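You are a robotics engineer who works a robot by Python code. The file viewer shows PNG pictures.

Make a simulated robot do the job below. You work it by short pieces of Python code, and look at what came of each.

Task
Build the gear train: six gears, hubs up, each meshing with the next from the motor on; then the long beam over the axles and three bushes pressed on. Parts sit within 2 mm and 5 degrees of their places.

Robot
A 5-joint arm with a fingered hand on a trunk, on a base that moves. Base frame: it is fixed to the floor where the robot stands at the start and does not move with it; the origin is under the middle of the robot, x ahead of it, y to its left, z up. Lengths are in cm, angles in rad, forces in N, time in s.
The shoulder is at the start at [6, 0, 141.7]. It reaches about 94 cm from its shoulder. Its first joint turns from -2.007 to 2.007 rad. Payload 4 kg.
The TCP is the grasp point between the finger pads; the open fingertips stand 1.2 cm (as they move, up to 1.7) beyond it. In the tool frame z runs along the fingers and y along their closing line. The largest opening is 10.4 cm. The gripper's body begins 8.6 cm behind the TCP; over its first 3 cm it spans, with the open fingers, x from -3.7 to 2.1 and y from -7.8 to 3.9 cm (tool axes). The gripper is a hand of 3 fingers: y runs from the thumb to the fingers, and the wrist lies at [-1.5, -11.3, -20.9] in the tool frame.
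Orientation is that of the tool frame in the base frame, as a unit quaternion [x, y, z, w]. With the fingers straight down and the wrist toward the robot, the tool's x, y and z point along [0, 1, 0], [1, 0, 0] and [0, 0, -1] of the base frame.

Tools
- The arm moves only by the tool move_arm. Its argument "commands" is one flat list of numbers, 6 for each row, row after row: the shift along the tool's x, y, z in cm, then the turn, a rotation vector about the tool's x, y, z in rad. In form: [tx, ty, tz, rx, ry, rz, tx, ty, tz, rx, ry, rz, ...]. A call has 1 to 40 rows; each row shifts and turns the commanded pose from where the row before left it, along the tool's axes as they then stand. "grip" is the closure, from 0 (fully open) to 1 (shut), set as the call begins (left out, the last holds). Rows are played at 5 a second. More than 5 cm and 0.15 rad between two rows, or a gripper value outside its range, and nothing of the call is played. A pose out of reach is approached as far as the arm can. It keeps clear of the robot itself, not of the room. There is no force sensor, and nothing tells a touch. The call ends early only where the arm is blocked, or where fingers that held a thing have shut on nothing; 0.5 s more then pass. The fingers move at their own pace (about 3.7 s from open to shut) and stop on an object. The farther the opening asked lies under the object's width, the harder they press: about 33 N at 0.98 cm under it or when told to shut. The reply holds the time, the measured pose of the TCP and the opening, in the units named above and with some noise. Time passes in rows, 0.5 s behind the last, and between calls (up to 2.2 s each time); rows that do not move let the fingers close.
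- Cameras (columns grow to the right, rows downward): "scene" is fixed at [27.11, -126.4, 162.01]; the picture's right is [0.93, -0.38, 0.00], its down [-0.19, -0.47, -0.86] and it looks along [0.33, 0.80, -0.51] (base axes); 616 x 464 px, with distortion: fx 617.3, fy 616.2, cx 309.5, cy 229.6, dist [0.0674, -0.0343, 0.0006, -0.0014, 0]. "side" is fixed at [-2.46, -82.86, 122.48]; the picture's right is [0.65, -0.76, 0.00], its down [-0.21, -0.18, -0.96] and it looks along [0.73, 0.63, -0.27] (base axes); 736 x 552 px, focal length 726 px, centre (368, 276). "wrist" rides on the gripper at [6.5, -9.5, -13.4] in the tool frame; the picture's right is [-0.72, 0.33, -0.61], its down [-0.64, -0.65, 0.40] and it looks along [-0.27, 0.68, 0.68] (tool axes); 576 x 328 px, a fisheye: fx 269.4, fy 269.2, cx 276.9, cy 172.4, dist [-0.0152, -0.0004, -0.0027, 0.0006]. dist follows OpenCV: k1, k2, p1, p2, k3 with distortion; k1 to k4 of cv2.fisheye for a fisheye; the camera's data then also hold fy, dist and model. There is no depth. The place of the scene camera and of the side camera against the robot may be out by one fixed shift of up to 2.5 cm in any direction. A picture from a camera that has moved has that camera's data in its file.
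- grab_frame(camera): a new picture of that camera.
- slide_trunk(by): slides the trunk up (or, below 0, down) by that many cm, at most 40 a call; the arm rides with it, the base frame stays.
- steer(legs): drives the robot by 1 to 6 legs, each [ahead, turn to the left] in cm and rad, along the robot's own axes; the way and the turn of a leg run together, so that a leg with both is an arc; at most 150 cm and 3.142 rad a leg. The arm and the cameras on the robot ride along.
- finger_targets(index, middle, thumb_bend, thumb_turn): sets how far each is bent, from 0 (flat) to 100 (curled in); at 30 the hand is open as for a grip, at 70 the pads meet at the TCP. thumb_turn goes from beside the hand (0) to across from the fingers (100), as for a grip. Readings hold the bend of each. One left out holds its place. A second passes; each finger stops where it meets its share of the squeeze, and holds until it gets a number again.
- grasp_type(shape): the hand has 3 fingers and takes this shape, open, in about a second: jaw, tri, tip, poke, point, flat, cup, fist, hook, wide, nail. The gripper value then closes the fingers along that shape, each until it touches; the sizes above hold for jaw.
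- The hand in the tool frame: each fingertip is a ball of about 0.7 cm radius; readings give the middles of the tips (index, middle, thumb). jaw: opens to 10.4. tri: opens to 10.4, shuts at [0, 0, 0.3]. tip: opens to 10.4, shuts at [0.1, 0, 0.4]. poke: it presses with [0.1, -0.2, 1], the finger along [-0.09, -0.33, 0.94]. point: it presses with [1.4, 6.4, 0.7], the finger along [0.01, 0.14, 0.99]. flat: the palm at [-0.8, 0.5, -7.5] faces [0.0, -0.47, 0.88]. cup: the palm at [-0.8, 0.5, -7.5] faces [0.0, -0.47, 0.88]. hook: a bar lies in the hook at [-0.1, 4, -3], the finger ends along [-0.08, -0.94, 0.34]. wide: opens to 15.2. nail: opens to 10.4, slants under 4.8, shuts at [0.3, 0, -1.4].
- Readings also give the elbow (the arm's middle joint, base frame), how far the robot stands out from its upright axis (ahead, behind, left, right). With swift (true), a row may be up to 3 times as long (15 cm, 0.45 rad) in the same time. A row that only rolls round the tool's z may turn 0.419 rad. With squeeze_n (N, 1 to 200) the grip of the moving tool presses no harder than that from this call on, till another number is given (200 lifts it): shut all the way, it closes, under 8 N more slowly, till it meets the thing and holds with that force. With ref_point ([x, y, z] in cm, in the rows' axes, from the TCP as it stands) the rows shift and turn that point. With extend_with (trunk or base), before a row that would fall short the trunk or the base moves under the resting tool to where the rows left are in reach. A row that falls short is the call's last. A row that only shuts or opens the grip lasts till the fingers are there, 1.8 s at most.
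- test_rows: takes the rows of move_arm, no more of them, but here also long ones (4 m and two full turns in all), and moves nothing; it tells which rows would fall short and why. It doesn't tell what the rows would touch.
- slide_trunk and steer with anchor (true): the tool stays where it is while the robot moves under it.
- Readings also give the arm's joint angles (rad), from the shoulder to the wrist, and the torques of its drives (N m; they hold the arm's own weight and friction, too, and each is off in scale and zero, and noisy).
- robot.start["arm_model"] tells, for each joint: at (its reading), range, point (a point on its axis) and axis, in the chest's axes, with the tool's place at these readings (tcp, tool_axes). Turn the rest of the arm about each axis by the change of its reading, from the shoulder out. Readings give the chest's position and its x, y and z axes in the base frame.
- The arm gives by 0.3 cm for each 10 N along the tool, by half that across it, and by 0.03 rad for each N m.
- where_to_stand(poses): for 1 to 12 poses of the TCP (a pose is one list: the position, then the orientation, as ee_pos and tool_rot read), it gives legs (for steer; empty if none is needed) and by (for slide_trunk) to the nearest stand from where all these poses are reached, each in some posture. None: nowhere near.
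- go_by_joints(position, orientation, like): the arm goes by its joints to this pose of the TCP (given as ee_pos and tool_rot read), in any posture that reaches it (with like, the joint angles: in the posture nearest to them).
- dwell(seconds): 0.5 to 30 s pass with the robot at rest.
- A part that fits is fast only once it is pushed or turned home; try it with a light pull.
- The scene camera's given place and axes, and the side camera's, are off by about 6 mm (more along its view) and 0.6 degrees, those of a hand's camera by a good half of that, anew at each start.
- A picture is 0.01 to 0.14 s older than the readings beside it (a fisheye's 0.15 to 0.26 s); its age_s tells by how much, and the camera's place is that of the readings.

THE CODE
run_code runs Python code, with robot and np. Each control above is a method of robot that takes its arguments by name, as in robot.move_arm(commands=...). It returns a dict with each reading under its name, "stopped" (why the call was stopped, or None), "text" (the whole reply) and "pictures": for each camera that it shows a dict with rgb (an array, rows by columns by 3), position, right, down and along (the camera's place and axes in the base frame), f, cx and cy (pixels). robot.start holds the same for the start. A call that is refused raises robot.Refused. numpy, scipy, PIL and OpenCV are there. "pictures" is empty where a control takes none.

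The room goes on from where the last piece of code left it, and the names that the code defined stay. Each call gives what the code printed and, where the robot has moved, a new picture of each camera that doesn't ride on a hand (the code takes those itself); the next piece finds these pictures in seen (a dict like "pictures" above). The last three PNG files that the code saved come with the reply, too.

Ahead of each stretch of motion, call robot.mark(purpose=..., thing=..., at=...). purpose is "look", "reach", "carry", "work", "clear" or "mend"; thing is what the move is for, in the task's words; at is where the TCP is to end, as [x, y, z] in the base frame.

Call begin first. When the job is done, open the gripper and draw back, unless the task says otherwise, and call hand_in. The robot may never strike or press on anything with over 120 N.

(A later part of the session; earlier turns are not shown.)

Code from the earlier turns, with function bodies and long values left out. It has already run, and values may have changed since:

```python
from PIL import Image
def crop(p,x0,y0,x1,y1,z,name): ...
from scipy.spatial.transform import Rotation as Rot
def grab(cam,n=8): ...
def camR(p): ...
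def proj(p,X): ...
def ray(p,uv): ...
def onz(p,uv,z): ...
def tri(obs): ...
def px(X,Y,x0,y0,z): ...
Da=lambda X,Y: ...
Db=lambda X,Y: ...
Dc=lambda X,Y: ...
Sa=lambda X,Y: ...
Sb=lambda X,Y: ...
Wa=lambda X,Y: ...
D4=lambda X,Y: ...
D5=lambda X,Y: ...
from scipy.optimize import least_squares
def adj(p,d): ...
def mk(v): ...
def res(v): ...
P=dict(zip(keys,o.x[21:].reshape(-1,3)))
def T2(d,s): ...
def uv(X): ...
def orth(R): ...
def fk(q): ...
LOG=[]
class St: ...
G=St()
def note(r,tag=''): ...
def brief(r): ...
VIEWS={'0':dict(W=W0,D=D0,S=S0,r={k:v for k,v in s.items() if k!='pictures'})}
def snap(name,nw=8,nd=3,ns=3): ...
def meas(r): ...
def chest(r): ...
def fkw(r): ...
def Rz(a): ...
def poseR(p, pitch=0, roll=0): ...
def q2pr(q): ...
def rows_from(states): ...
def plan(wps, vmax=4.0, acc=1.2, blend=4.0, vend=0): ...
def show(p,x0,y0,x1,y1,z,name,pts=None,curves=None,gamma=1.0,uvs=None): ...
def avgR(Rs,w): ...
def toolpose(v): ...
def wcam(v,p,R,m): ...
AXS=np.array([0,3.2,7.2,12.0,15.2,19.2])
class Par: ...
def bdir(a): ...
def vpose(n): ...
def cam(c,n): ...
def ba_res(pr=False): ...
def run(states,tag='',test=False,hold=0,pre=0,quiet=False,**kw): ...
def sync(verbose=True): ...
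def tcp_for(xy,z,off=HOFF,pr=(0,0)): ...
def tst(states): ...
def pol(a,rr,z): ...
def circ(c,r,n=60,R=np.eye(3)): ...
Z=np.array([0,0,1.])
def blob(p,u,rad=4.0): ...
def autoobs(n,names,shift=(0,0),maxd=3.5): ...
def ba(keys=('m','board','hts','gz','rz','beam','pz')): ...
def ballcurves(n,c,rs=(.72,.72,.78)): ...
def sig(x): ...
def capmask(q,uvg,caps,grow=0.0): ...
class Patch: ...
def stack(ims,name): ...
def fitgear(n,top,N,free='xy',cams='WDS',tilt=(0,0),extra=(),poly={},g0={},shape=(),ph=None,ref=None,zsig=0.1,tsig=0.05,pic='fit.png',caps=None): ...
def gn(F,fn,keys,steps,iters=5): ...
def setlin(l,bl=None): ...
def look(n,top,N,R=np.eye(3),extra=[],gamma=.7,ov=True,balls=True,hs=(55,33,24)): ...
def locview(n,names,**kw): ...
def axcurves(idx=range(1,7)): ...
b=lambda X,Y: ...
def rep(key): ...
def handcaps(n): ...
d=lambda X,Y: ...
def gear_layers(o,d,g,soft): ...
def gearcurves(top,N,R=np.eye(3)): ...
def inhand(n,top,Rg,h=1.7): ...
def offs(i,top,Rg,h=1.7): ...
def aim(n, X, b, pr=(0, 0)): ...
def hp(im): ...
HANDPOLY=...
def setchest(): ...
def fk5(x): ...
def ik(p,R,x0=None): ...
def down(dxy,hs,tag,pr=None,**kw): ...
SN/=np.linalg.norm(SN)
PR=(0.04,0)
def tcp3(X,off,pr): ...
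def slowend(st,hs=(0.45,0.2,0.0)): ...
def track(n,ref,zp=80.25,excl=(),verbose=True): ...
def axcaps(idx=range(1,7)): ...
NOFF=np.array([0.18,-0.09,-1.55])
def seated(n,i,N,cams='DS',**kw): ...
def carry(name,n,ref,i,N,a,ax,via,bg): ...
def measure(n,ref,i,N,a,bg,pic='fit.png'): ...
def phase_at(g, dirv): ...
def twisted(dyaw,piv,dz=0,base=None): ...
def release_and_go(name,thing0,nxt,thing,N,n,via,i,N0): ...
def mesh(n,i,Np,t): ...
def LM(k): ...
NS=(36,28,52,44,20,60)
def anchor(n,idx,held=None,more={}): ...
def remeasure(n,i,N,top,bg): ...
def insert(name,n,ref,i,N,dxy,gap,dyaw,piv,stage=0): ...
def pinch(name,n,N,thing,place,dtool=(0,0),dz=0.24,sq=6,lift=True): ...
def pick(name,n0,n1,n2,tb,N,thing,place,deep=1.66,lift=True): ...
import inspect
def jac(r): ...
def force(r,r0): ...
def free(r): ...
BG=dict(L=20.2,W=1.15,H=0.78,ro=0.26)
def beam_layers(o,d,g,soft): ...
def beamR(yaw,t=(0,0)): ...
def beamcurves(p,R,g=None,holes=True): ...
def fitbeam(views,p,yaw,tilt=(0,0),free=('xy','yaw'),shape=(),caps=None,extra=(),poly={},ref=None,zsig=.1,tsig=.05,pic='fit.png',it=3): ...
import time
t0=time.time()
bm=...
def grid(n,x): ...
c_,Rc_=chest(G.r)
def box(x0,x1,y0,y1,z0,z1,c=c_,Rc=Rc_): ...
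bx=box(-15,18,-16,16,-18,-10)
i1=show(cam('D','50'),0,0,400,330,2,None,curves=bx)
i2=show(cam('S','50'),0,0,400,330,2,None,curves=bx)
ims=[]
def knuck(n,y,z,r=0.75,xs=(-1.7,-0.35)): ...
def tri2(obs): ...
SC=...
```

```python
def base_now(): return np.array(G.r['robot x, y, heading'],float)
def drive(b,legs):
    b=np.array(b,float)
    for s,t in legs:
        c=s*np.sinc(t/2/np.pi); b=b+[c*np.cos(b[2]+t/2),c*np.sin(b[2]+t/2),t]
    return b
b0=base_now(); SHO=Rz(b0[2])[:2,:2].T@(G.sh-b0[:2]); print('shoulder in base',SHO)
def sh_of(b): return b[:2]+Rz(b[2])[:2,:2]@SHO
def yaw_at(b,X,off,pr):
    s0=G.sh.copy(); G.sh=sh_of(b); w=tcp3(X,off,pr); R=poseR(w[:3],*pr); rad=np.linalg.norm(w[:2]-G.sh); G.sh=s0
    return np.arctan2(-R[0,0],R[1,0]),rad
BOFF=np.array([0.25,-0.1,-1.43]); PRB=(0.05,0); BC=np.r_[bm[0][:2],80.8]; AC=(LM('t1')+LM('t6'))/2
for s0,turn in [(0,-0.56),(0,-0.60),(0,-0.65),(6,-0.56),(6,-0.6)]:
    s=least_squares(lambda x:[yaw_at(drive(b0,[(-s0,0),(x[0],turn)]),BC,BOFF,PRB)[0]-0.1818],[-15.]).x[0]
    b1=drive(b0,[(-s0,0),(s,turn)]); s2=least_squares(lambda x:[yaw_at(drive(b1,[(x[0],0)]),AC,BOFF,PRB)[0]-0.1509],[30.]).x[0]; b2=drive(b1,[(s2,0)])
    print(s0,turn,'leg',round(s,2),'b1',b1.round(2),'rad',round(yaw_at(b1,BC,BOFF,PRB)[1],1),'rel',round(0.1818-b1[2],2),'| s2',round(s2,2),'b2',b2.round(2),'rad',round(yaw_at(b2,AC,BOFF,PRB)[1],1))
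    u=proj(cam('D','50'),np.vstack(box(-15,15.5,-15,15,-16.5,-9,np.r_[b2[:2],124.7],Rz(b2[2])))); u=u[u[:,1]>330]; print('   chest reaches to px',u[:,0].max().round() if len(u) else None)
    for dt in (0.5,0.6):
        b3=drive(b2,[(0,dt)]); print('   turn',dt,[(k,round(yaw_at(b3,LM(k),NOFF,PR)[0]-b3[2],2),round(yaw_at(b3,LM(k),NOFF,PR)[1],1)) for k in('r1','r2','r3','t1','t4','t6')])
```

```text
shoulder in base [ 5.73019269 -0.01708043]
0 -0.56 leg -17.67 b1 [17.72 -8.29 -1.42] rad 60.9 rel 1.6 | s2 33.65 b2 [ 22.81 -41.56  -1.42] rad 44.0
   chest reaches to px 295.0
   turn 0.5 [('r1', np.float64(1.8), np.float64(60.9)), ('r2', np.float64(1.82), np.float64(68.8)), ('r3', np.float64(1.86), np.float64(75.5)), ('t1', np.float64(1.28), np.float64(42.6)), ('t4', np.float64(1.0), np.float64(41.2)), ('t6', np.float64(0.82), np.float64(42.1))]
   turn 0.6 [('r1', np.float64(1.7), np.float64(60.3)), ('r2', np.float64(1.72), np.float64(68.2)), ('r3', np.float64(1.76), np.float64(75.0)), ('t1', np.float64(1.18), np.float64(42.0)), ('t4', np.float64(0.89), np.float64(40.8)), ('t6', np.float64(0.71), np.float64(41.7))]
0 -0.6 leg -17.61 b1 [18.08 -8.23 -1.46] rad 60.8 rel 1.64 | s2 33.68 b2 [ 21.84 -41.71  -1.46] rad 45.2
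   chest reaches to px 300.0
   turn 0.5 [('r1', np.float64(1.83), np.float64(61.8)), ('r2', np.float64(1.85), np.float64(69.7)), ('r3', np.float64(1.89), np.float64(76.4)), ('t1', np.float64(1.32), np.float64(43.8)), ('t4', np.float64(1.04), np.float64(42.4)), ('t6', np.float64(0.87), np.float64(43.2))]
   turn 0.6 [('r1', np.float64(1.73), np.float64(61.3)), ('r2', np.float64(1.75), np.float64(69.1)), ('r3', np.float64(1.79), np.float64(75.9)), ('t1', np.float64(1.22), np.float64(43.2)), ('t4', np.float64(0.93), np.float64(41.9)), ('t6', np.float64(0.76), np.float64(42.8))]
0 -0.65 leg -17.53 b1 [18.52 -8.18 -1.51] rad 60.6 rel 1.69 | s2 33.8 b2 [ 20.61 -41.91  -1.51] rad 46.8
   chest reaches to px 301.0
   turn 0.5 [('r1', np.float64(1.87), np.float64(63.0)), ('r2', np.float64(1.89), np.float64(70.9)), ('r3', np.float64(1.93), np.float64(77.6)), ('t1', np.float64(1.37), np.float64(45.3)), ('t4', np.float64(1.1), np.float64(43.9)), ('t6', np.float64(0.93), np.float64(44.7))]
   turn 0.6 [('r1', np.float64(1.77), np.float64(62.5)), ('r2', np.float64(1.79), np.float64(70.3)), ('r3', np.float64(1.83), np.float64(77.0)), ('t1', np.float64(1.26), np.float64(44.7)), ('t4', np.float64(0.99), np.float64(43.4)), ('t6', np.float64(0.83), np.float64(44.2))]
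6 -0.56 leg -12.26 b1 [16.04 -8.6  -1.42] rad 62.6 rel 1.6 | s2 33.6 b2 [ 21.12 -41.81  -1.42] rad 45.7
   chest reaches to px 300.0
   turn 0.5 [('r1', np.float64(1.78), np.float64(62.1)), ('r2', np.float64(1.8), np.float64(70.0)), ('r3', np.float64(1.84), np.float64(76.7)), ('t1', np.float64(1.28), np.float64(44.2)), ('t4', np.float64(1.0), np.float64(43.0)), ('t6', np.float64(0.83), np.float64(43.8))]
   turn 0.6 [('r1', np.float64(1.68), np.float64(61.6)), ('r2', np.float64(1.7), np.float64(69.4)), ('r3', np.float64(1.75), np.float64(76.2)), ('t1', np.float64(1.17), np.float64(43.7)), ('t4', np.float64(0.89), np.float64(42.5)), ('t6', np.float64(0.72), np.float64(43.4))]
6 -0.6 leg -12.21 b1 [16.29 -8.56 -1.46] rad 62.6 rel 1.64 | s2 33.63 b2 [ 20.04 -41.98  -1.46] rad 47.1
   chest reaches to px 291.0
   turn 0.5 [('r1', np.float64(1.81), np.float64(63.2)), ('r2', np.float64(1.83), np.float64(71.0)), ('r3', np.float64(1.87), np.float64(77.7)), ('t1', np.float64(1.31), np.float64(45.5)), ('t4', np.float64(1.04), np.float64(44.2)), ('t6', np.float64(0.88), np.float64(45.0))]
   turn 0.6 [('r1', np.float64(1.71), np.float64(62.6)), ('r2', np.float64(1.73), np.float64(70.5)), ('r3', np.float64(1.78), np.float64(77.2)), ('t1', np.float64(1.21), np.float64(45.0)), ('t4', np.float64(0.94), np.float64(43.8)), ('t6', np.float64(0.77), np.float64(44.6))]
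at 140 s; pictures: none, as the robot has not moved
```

```python
robot.mark(purpose='clear',thing='black gear',at=(G.p+[0,0,5]).tolist())
st=plan([np.r_[G.p[:2],87,G.pr],np.r_[70.8,-22,88,PRB],np.r_[61.6,1.0,88,PRB]],blend=2.3,acc=1.0,vmax=4)
run(st,test=True)
run([np.r_[G.p,G.pr]],'blk_open',grip=0.70,squeeze_n=200,quiet=True)
robot.mark(purpose='reach',thing='long beam',at=[78.1,-1.4,79.4])
run(st,'beam_swing',hold=1); snap('51',nw=6,nd=6,ns=6)
for i,N in enumerate(NS): seated('51',i+1,N)
show(cam('D','51'),335,350,585,450,6,'a.png'); show(cam('W','51'),0,0,576,328,2,'w.png')
```

```text
18 every row is in reach
fingertips at the last pose, as now bent (base frame): [[62.1, 2.0, 89.4], [61.7, 0.0, 93.8], [60.3, 0.4, 89.5]]
  cmd [ 68.32 -48.82  81.65] meas-cmd [-0.16  0.01 -0.03] [0.0032 0.0031 0.0024] fk-cmd [-0.21  0.11 -0.07] [0.0062 0.0018 0.0033]
  EXTRA ["joints allow a turn about the tool's z of: [0.0, 0.0]"]
t 145.0 stopped None pos [61.59, 0.97, 87.73] rot [0.425, 0.905, 0.023, 0.01] gap 3.17 
  tips [[0.17, 2.27, -1.33], [-0.91, -0.39, -4.72], [0.24, -2.37, -1.52]] bend [70.0, 93.0, 50.0, 100.0] 
  q [-1.553, 0.873, 0.0, 2.281, 0.0, -0.707, 0.003] tq [-0.51, -21.52, 2.52, -2.23, -0.07, -0.59, -0.07] chest [24.74, -23.83, 124.69] base [25.02, -24.14, -0.859]
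  cmd [61.6  1.  88. ] meas-cmd [-0.01 -0.03 -0.27] [-0.0001  0.0012  0.0044] fk-cmd [-0.07  0.01 -0.22] [0.0015 0.0017 0.0045]
  EXTRA ["joints allow a turn about the tool's z of: [0.0, 0.0]"]
fit {'xy': ([65.239, -29.45], [0.018, 0.017]), 'z': ([83.23], [0.012]), 't': ([0.006, -0.001], [0.005, 0.005]), 'ph': ([1.704], [0.254])} {'D': np.float64(12.7), 'S': np.float64(11.1)}
seated 1 [-0.04  -0.049  0.019]
fit {'xy': ([65.737, -32.538], [0.032, 0.029]), 'z': ([83.201], [0.021]), 't': ([0.026, -0.009], [0.01, 0.01]), 'ph': ([5.233], [0.444])} {'D': np.float64(13.4), 'S': np.float64(9.1)}
seated 2 [-0.024  0.025 -0.01 ]
fit {'xy': ([66.352, -36.52], [0.017, 0.014]), 'z': ([83.215], [0.011]), 't': ([0.004, -0.006], [0.004, 0.003]), 'ph': ([0.504], [0.176])} {'D': np.float64(8.7), 'S': np.float64(10.4)}
seated 3 [-0.01  -0.002  0.003]
fit {'xy': ([67.055, -41.278], [0.02, 0.014]), 'z': ([83.215], [0.012]), 't': ([0.008, -0.006], [0.004, 0.004]), 'ph': ([4.706], [0.246])} {'D': np.float64(9.9), 'S': np.float64(8.4)}
seated 4 [-0.029 -0.014  0.004]
fit {'xy': ([67.645, -44.369], [0.053, 0.033]), 'z': ([83.159], [0.032]), 't': ([0.028, -0.0], [0.016, 0.019]), 'ph': ([2.574], [0.699])} {'D': np.float64(12.8), 'S': np.float64(9.9)}
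seated 5 [ 0.081  0.059 -0.053]
fit {'xy': ([68.173, -48.377], [0.017, 0.01]), 'z': ([83.185], [0.01]), 't': ([-0.002, 0.009], [0.002, 0.002]), 'ph': ([1.534], [0.192])} {'D': np.float64(4.7), 'S': np.float64(4.2)}
seated 6 [ 0.007  0.005 -0.027]
at 145 s; pictures: scene, side, a.png, w.png
```

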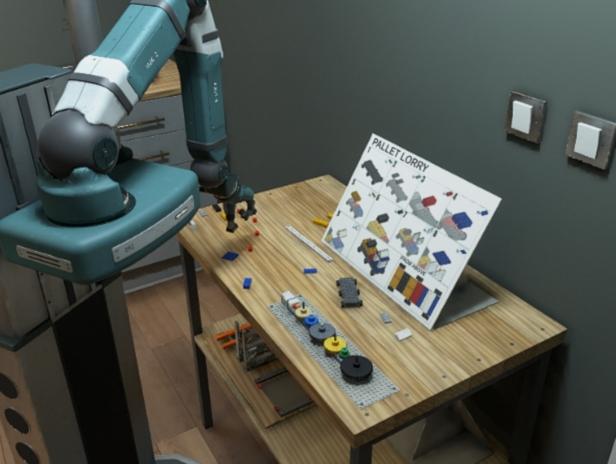

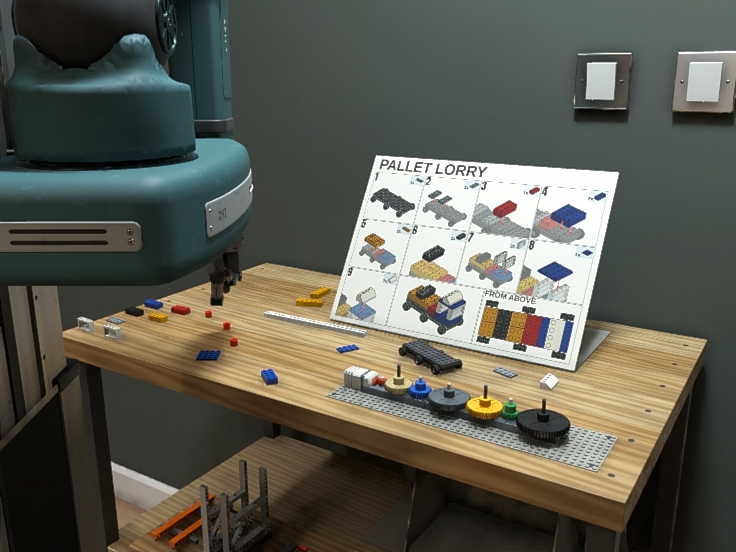

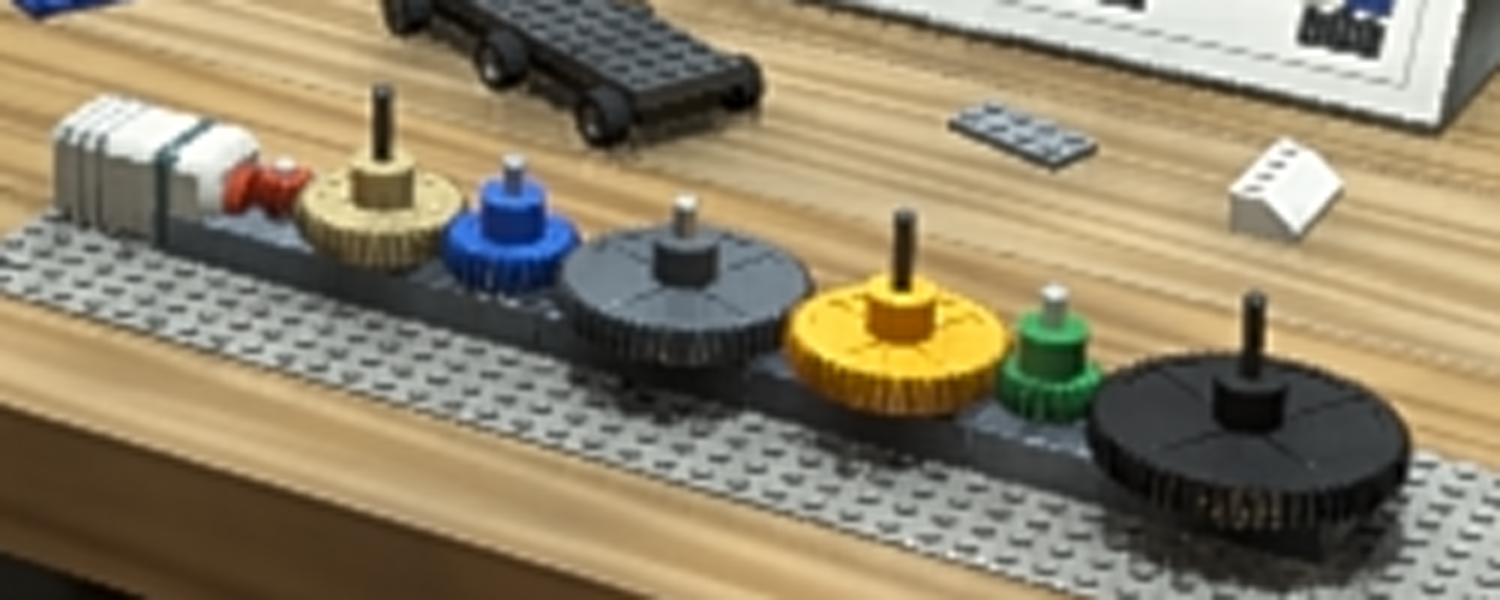

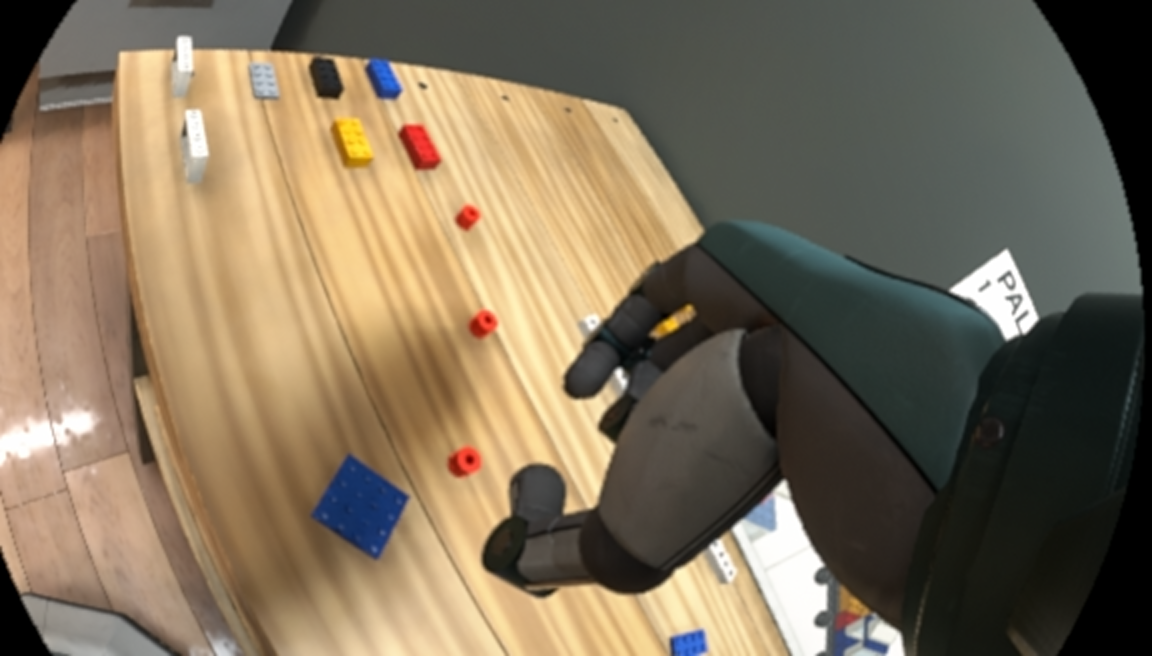

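```python
r=note(robot.steer(legs=[[-17.67,-0.56]]),'steer_beam'); brief(r); print(r['text'][-400:])
print('expected',drive(b0,[(-17.67,-0.56)]))
G.log0=len(LOG)-1; setchest(); sync(); print(G.sh, sh_of(base_now()), yaw_at(base_now(),BC,BOFF,PRB))
snap('52',nw=6); 
pts={k:LM(k) for k in('r1','r2','r3','h0','h4','h9','h24')}
show(cam('W','52'),0,0,576,328,3,'w.png',pts=pts)
```

```text
t 147.1 stopped None pos [61.85, -6.54, 87.73] rot [0.66, 0.751, 0.019, 0.015] gap 3.17 
  tips [[0.17, 2.27, -1.33], [-0.91, -0.39, -4.72], [0.24, -2.37, -1.52]] bend [70.0, 93.0, 50.0, 100.0] 
  q [-1.553, 0.873, 0.0, 2.279, 0.0, -0.707, 0.003] tq [-0.58, -21.78, 2.41, -2.16, -0.04, -0.52, -0.09] chest [17.36, -7.79, 124.85] base [17.37, -7.88, -1.421]
 [-1.553, 0.873, 0.0, 2.279, 0.0, -0.707, 0.003]
joint torques: [-0.58, -21.78, 2.41, -2.16, -0.04, -0.52, -0.09]
elbow: [46.26, -10.25, 143.53]
trunk travel left (down, up): [-76.0, 23.0]
robot x, y, heading: [17.37, -7.88, -1.421]
stands out: [28.6, 28.6, 50.4, 32.6]
chest position: [17.36, -7.79, 124.85]
chest axes: [[0.1471, -0.9891, -0.0005], [0.9891, 0.1471, -0.0003], [0.0004, -0.0005, 1.0]]
expected [17.72130248 -8.29070862 -1.419     ]
sync [61.745 -6.523 87.823] change [ 0.145 -7.523 -0.177] [ 0.0003 -0.0258  0.569 ] pr [0.049  0.0031] infeasible [ 0.      0.0005 -0.0003] rms 0.044
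[ 18.24261826 -13.7247262 ] [ 18.20826614 -13.54857212] (np.float64(0.17418122621659002), np.float64(61.205485074321714))
at 147 s; pictures: scene, side, w.png
```

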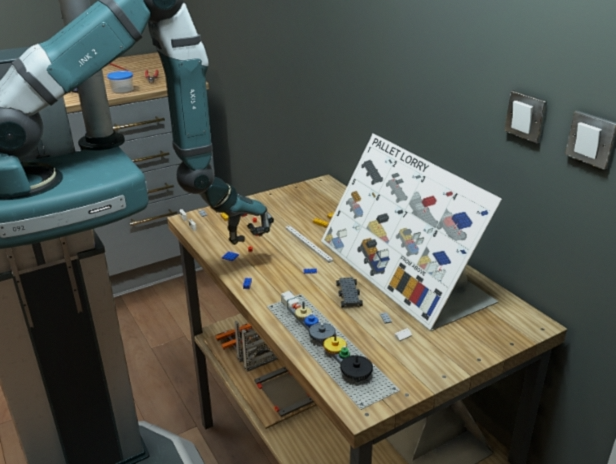

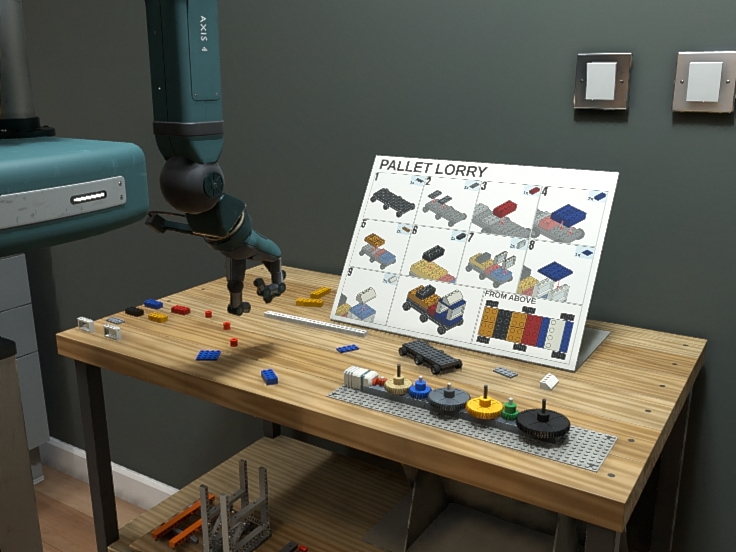

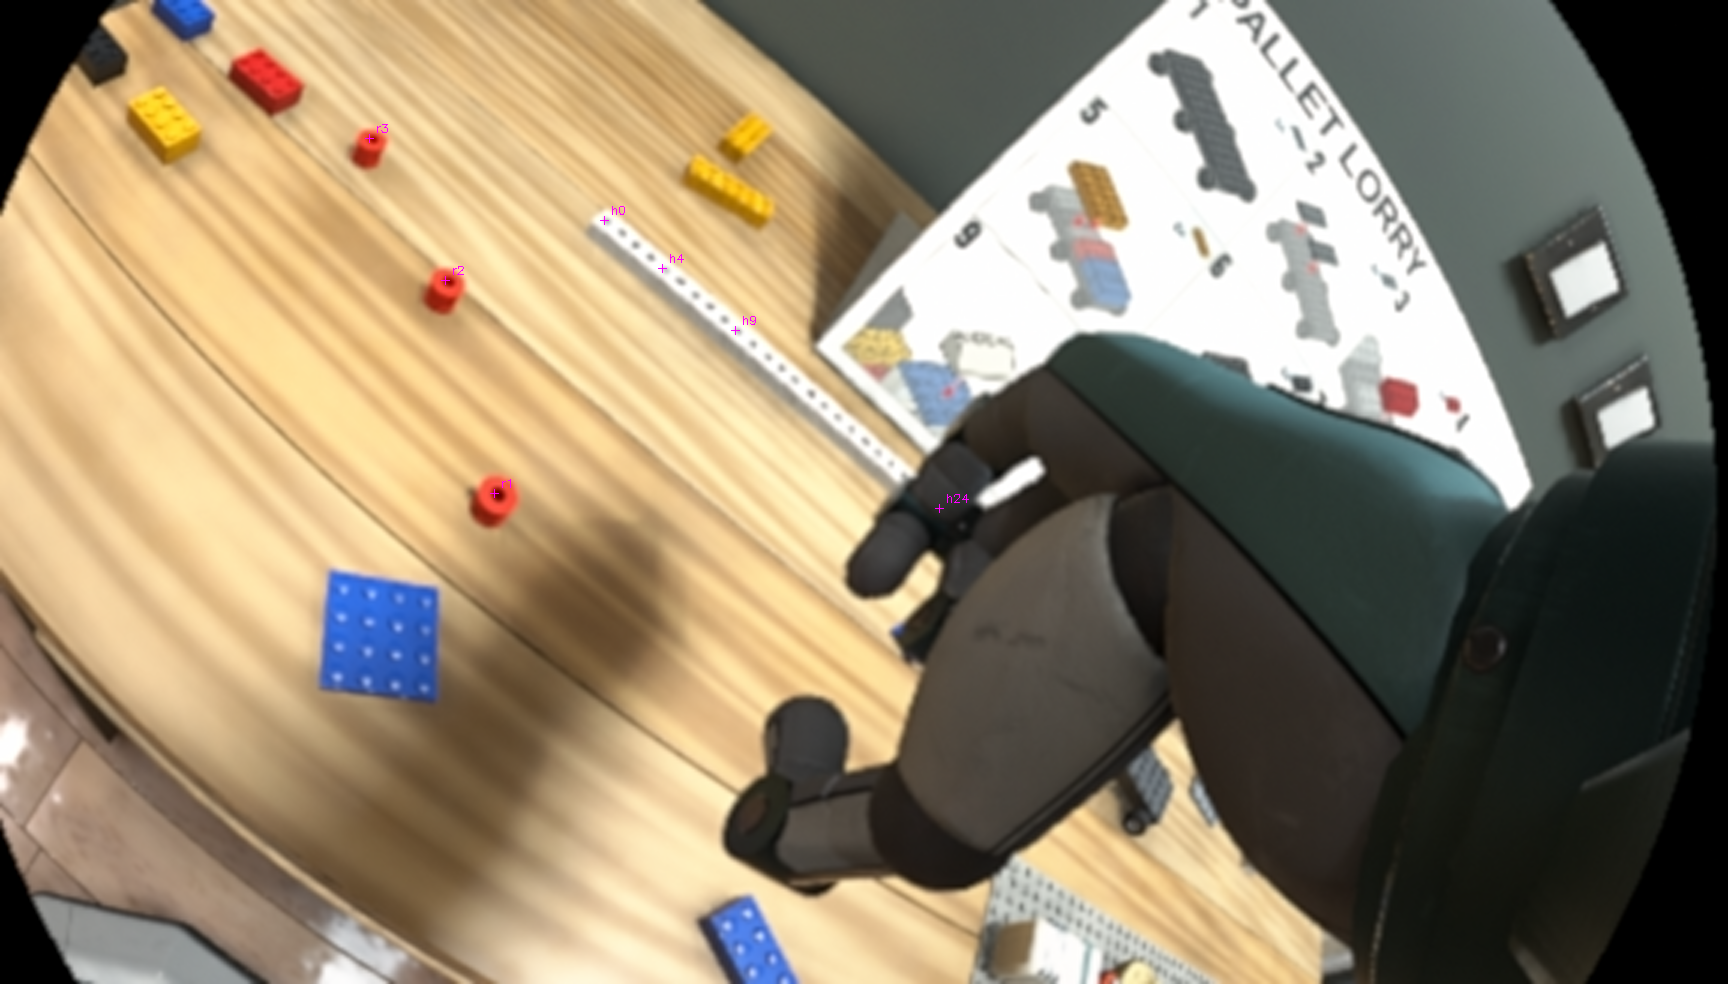

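```python
g=tcp3(BC,BOFF,PRB); nb=np.cross(Z,bdir(0.1818)); print(g,nb)
hov=g+np.r_[-0.1*nb[:2],2.0,0,0]
st=plan([g+np.r_[-0.5*nb[:2],5.0,0,0],hov],blend=2.5,acc=0.9,vmax=3.5); st=np.vstack([st,hov-[0,0,0.3,0,0]])
run(st,'beam_hover',hold=3,grip=0.75); snap('53',nw=10); setchest()
def binhand(n,b):
    p,R=vpose(n); Rb=beamR(b[1],b[2]); a=R.T@(b[0]-p); M=R.T@Rb
    print('in hand',a.round(3),'along',M[:,0].round(4),'up',M[:,2].round(3)); return a,M
def lookb(n,b,extra=[],ov=True,W=(60,60,400,328,4)):
    cv=(beamcurves(b[0],beamR(b[1],b[2]))+extra) if ov else []
    show(cam('W',n),*W,'w.png',curves=cv,gamma=.9)
    u=proj(cam('D',n),b[0])[0].round(); i1=show(cam('D',n),u[0]-95,u[1]-45,u[0]+95,u[1]+35,7,None,curves=cv,gamma=.8)
    u=proj(cam('S',n),b[0])[0].round(); i2=show(cam('S',n),u[0]-40,u[1]-42,u[0]+40,u[1]+38,7,None,curves=cv,gamma=.8)
    Image.fromarray(np.hstack([i1,i2])).save('a.png')
b53=fitbeam([('W','53')],BC,0.1818,poly=dict(W=[HANDPOLY])); binhand('53',b53); lookb('53',b53,ov=False)
```

```text
[78.20773426 -1.45449751 79.37678504  0.05        0.        ] [ 0.98351985  0.1808002  -0.        ]
t 149.9 stopped None pos [78.05, -1.5, 81.07] rot [0.642, 0.766, 0.02, 0.014] gap 2.53 
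  tips [[0.33, 1.99, -1.29], [-0.91, -0.39, -4.72], [0.23, -2.12, -1.49]] bend [71.0, 93.0, 50.0, 100.0] 
  q [-1.6, 1.204, 0.0, 1.587, 0.0, -0.344, 0.003] tq [-0.25, -28.76, 2.53, -4.66, -0.03, -0.57, -0.09] chest [17.35, -7.75, 124.85] base [17.37, -7.9, -1.422]
  cmd [78.11 -1.47 81.08] meas-cmd [-0.06 -0.03 -0.01] [0.0013 0.0042 0.0015] fk-cmd [-0.04 -0.01  0.09] [0.0015 0.0018 0.0033]
  EXTRA ["joints allow a turn about the tool's z of: [0.0, 0.0]"]
fit {'xy': ([78.0318, -1.2561], [0.0031, 0.0015]), 'yaw': ([0.1803], [0.0004])} {('W', '53'): 7.4}
in hand [ 0.258 -0.009  0.313] along [-1.      0.0056 -0.0024] up [ 0.003  0.049 -0.999]
at 150 s; pictures: scene, side, fit.png, w.png, a.png
```

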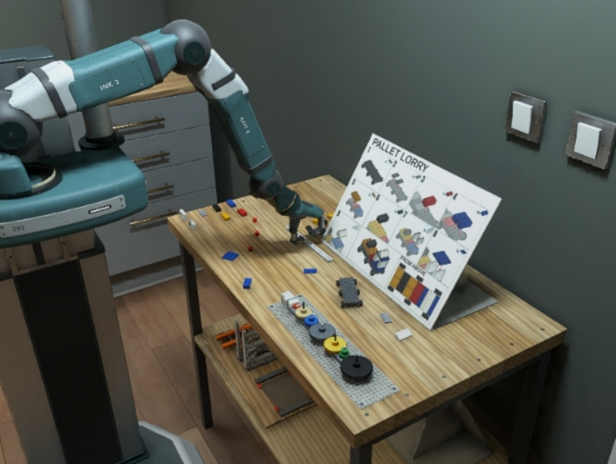

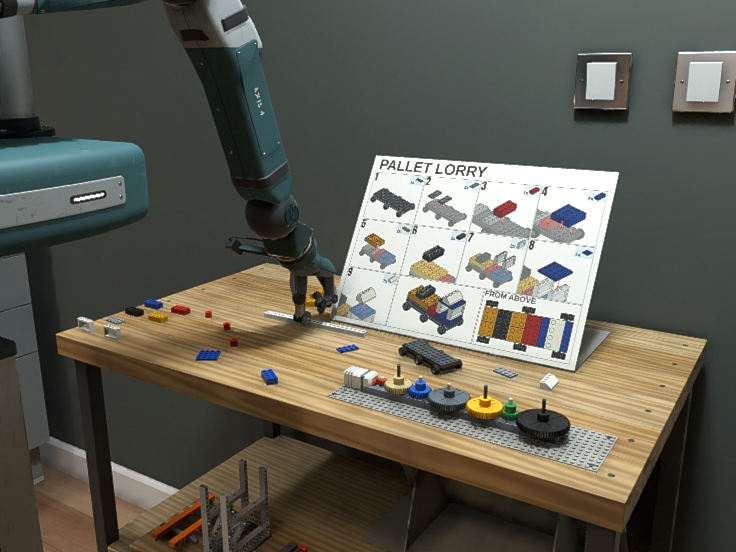

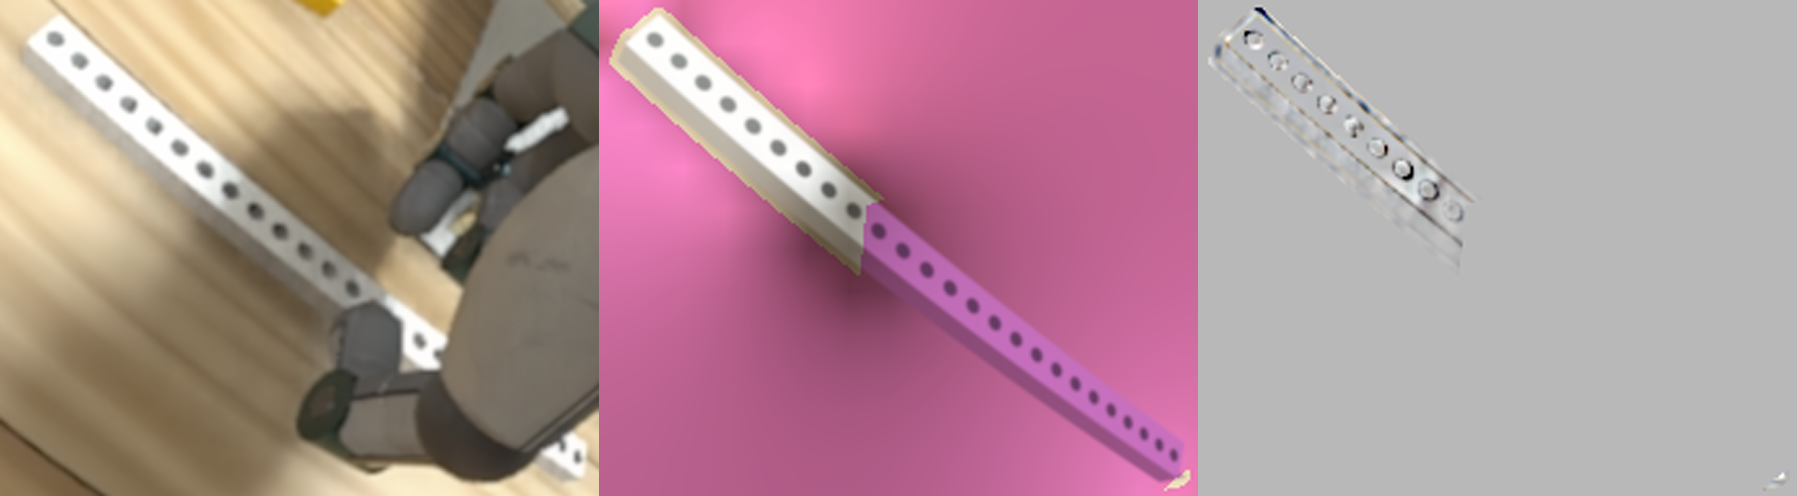

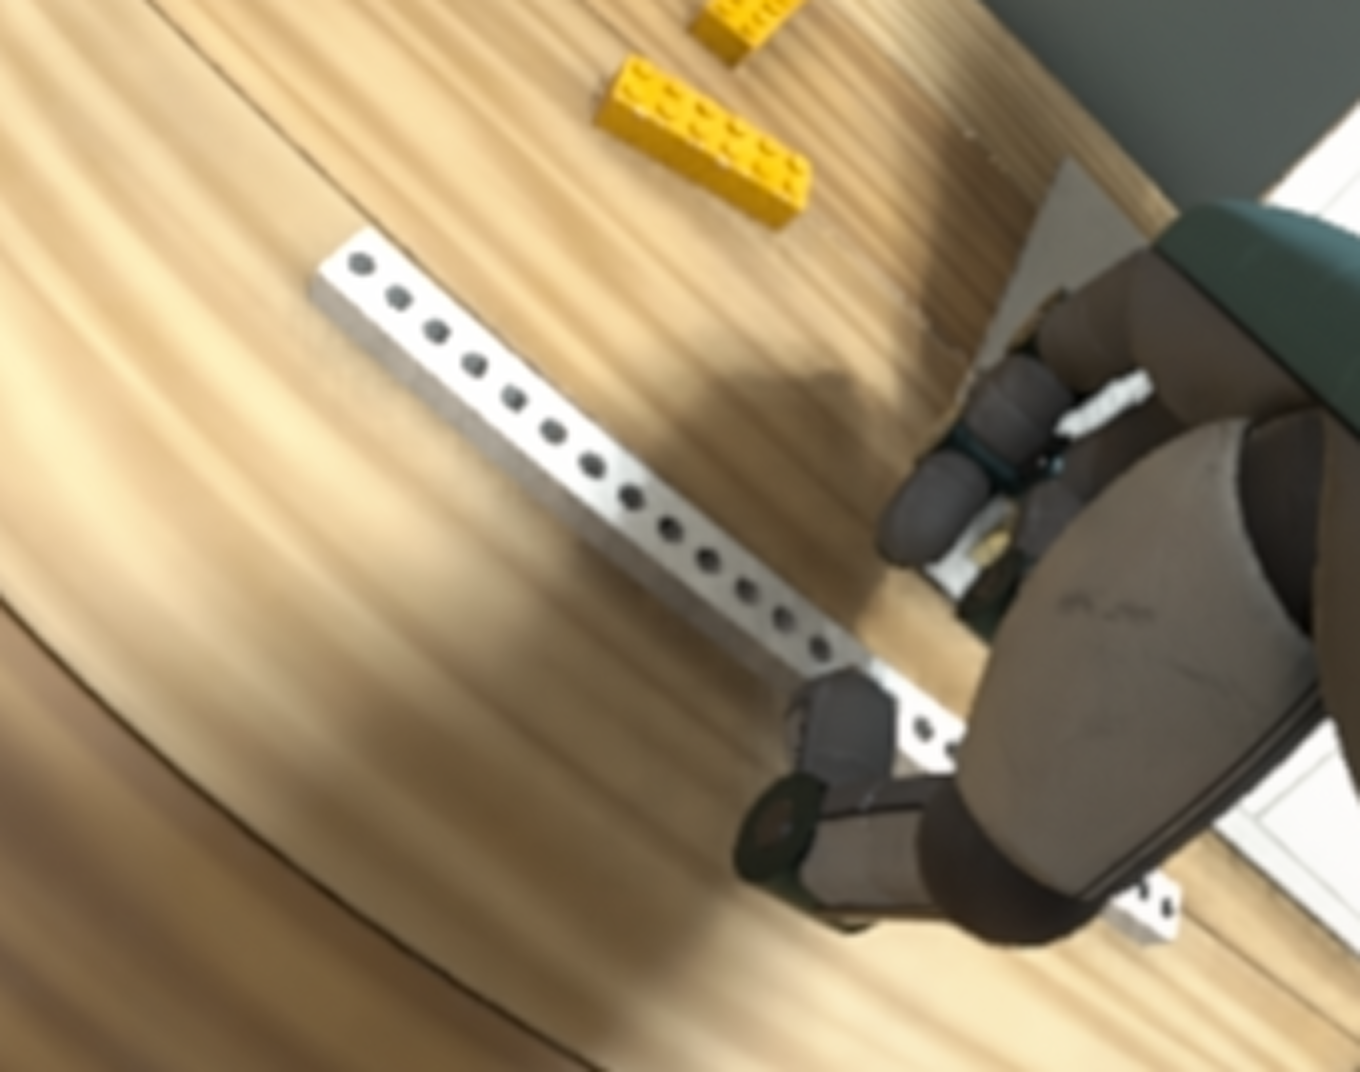

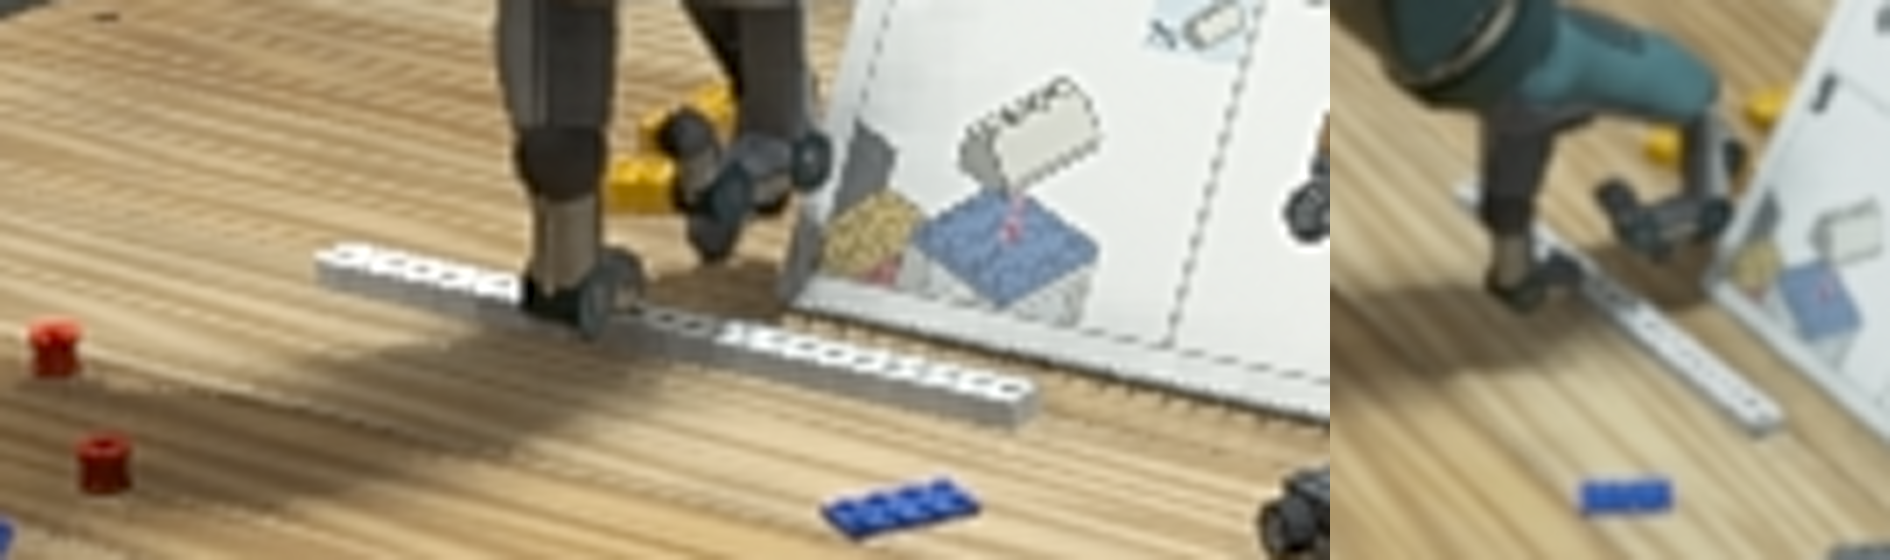

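```python
w=aim('53',b53[0],np.array([0.25,-0.07,-1.22]),PRB); print(w,w[:3]-G.p)
r=run(plan([w],acc=0.5,vmax=0.8),'beam_down',grip=0.80,hold=3); snap('54',nw=8,nd=2,ns=2); force(r,dict(LOG)['beam_hover'])
THUMB=np.array([px(x,y,60,60,4) for x,y in [(950,760),(975,640),(1040,520),(1360,300),(1360,620),(1310,720),(1150,880),(1060,945),(990,950),(925,925),(850,940),(730,880),(735,810),(800,770)]])
b54=fitbeam([('W','54')],BC,0.1818,poly=dict(W=[THUMB]),shape=('L','W','H','ro')); binhand('54',b54); lookb('54',b54,ov=False)
```

```text
[78.24029276 -1.43712101 79.54822232  0.05        0.        ] [ 0.13091049  0.03545652 -1.52856272]
t 151.4 stopped None pos [78.14, -1.62, 79.58] rot [0.642, 0.766, 0.019, 0.017] gap 2.09 
  tips [[0.24, 1.73, -1.45], [-0.77, -0.44, -4.71], [0.25, -1.77, -1.56]] bend [72.0, 93.0, 50.0, 100.0] 
  q [-1.599, 1.244, 0.0, 1.553, 0.0, -0.353, 0.0] tq [0.04, -29.47, 2.34, -4.91, -0.03, -0.63, -0.12] chest [17.35, -7.74, 124.85] base [17.37, -7.9, -1.422]
  cmd [78.24 -1.44 79.55] meas-cmd [-0.1  -0.18  0.03] [-0.001  -0.0017  0.0012] fk-cmd [ 0.03 -0.08  0.23] [-0.0016 -0.0001  0.0018]
  EXTRA ["joints allow a turn about the tool's z of: [0.0, 0.0]"]
F [ 0.3  0.7 -1.2] radial 0.4 res [-0.4 -0.3 -1.3 -0.4  0.   0.1 -0.9]
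fit {'xy': ([78.0994, -1.2254], [0.0017, 0.0011]), 'yaw': ([0.1831], [0.0002]), 'L': ([20.1805], [0.0093]), 'W': ([1.2998], [0.0024]), 'H': ([0.8018], [0.0101]), 'ro': ([0.2317], [0.0009])} {('W', '54'): 6.3}
in hand [ 0.39   0.011 -1.134] along [-1.      0.0078  0.0007] up [-0.     0.052 -0.999]
at 151 s; pictures: scene, side, fit.png, w.png, a.png
```

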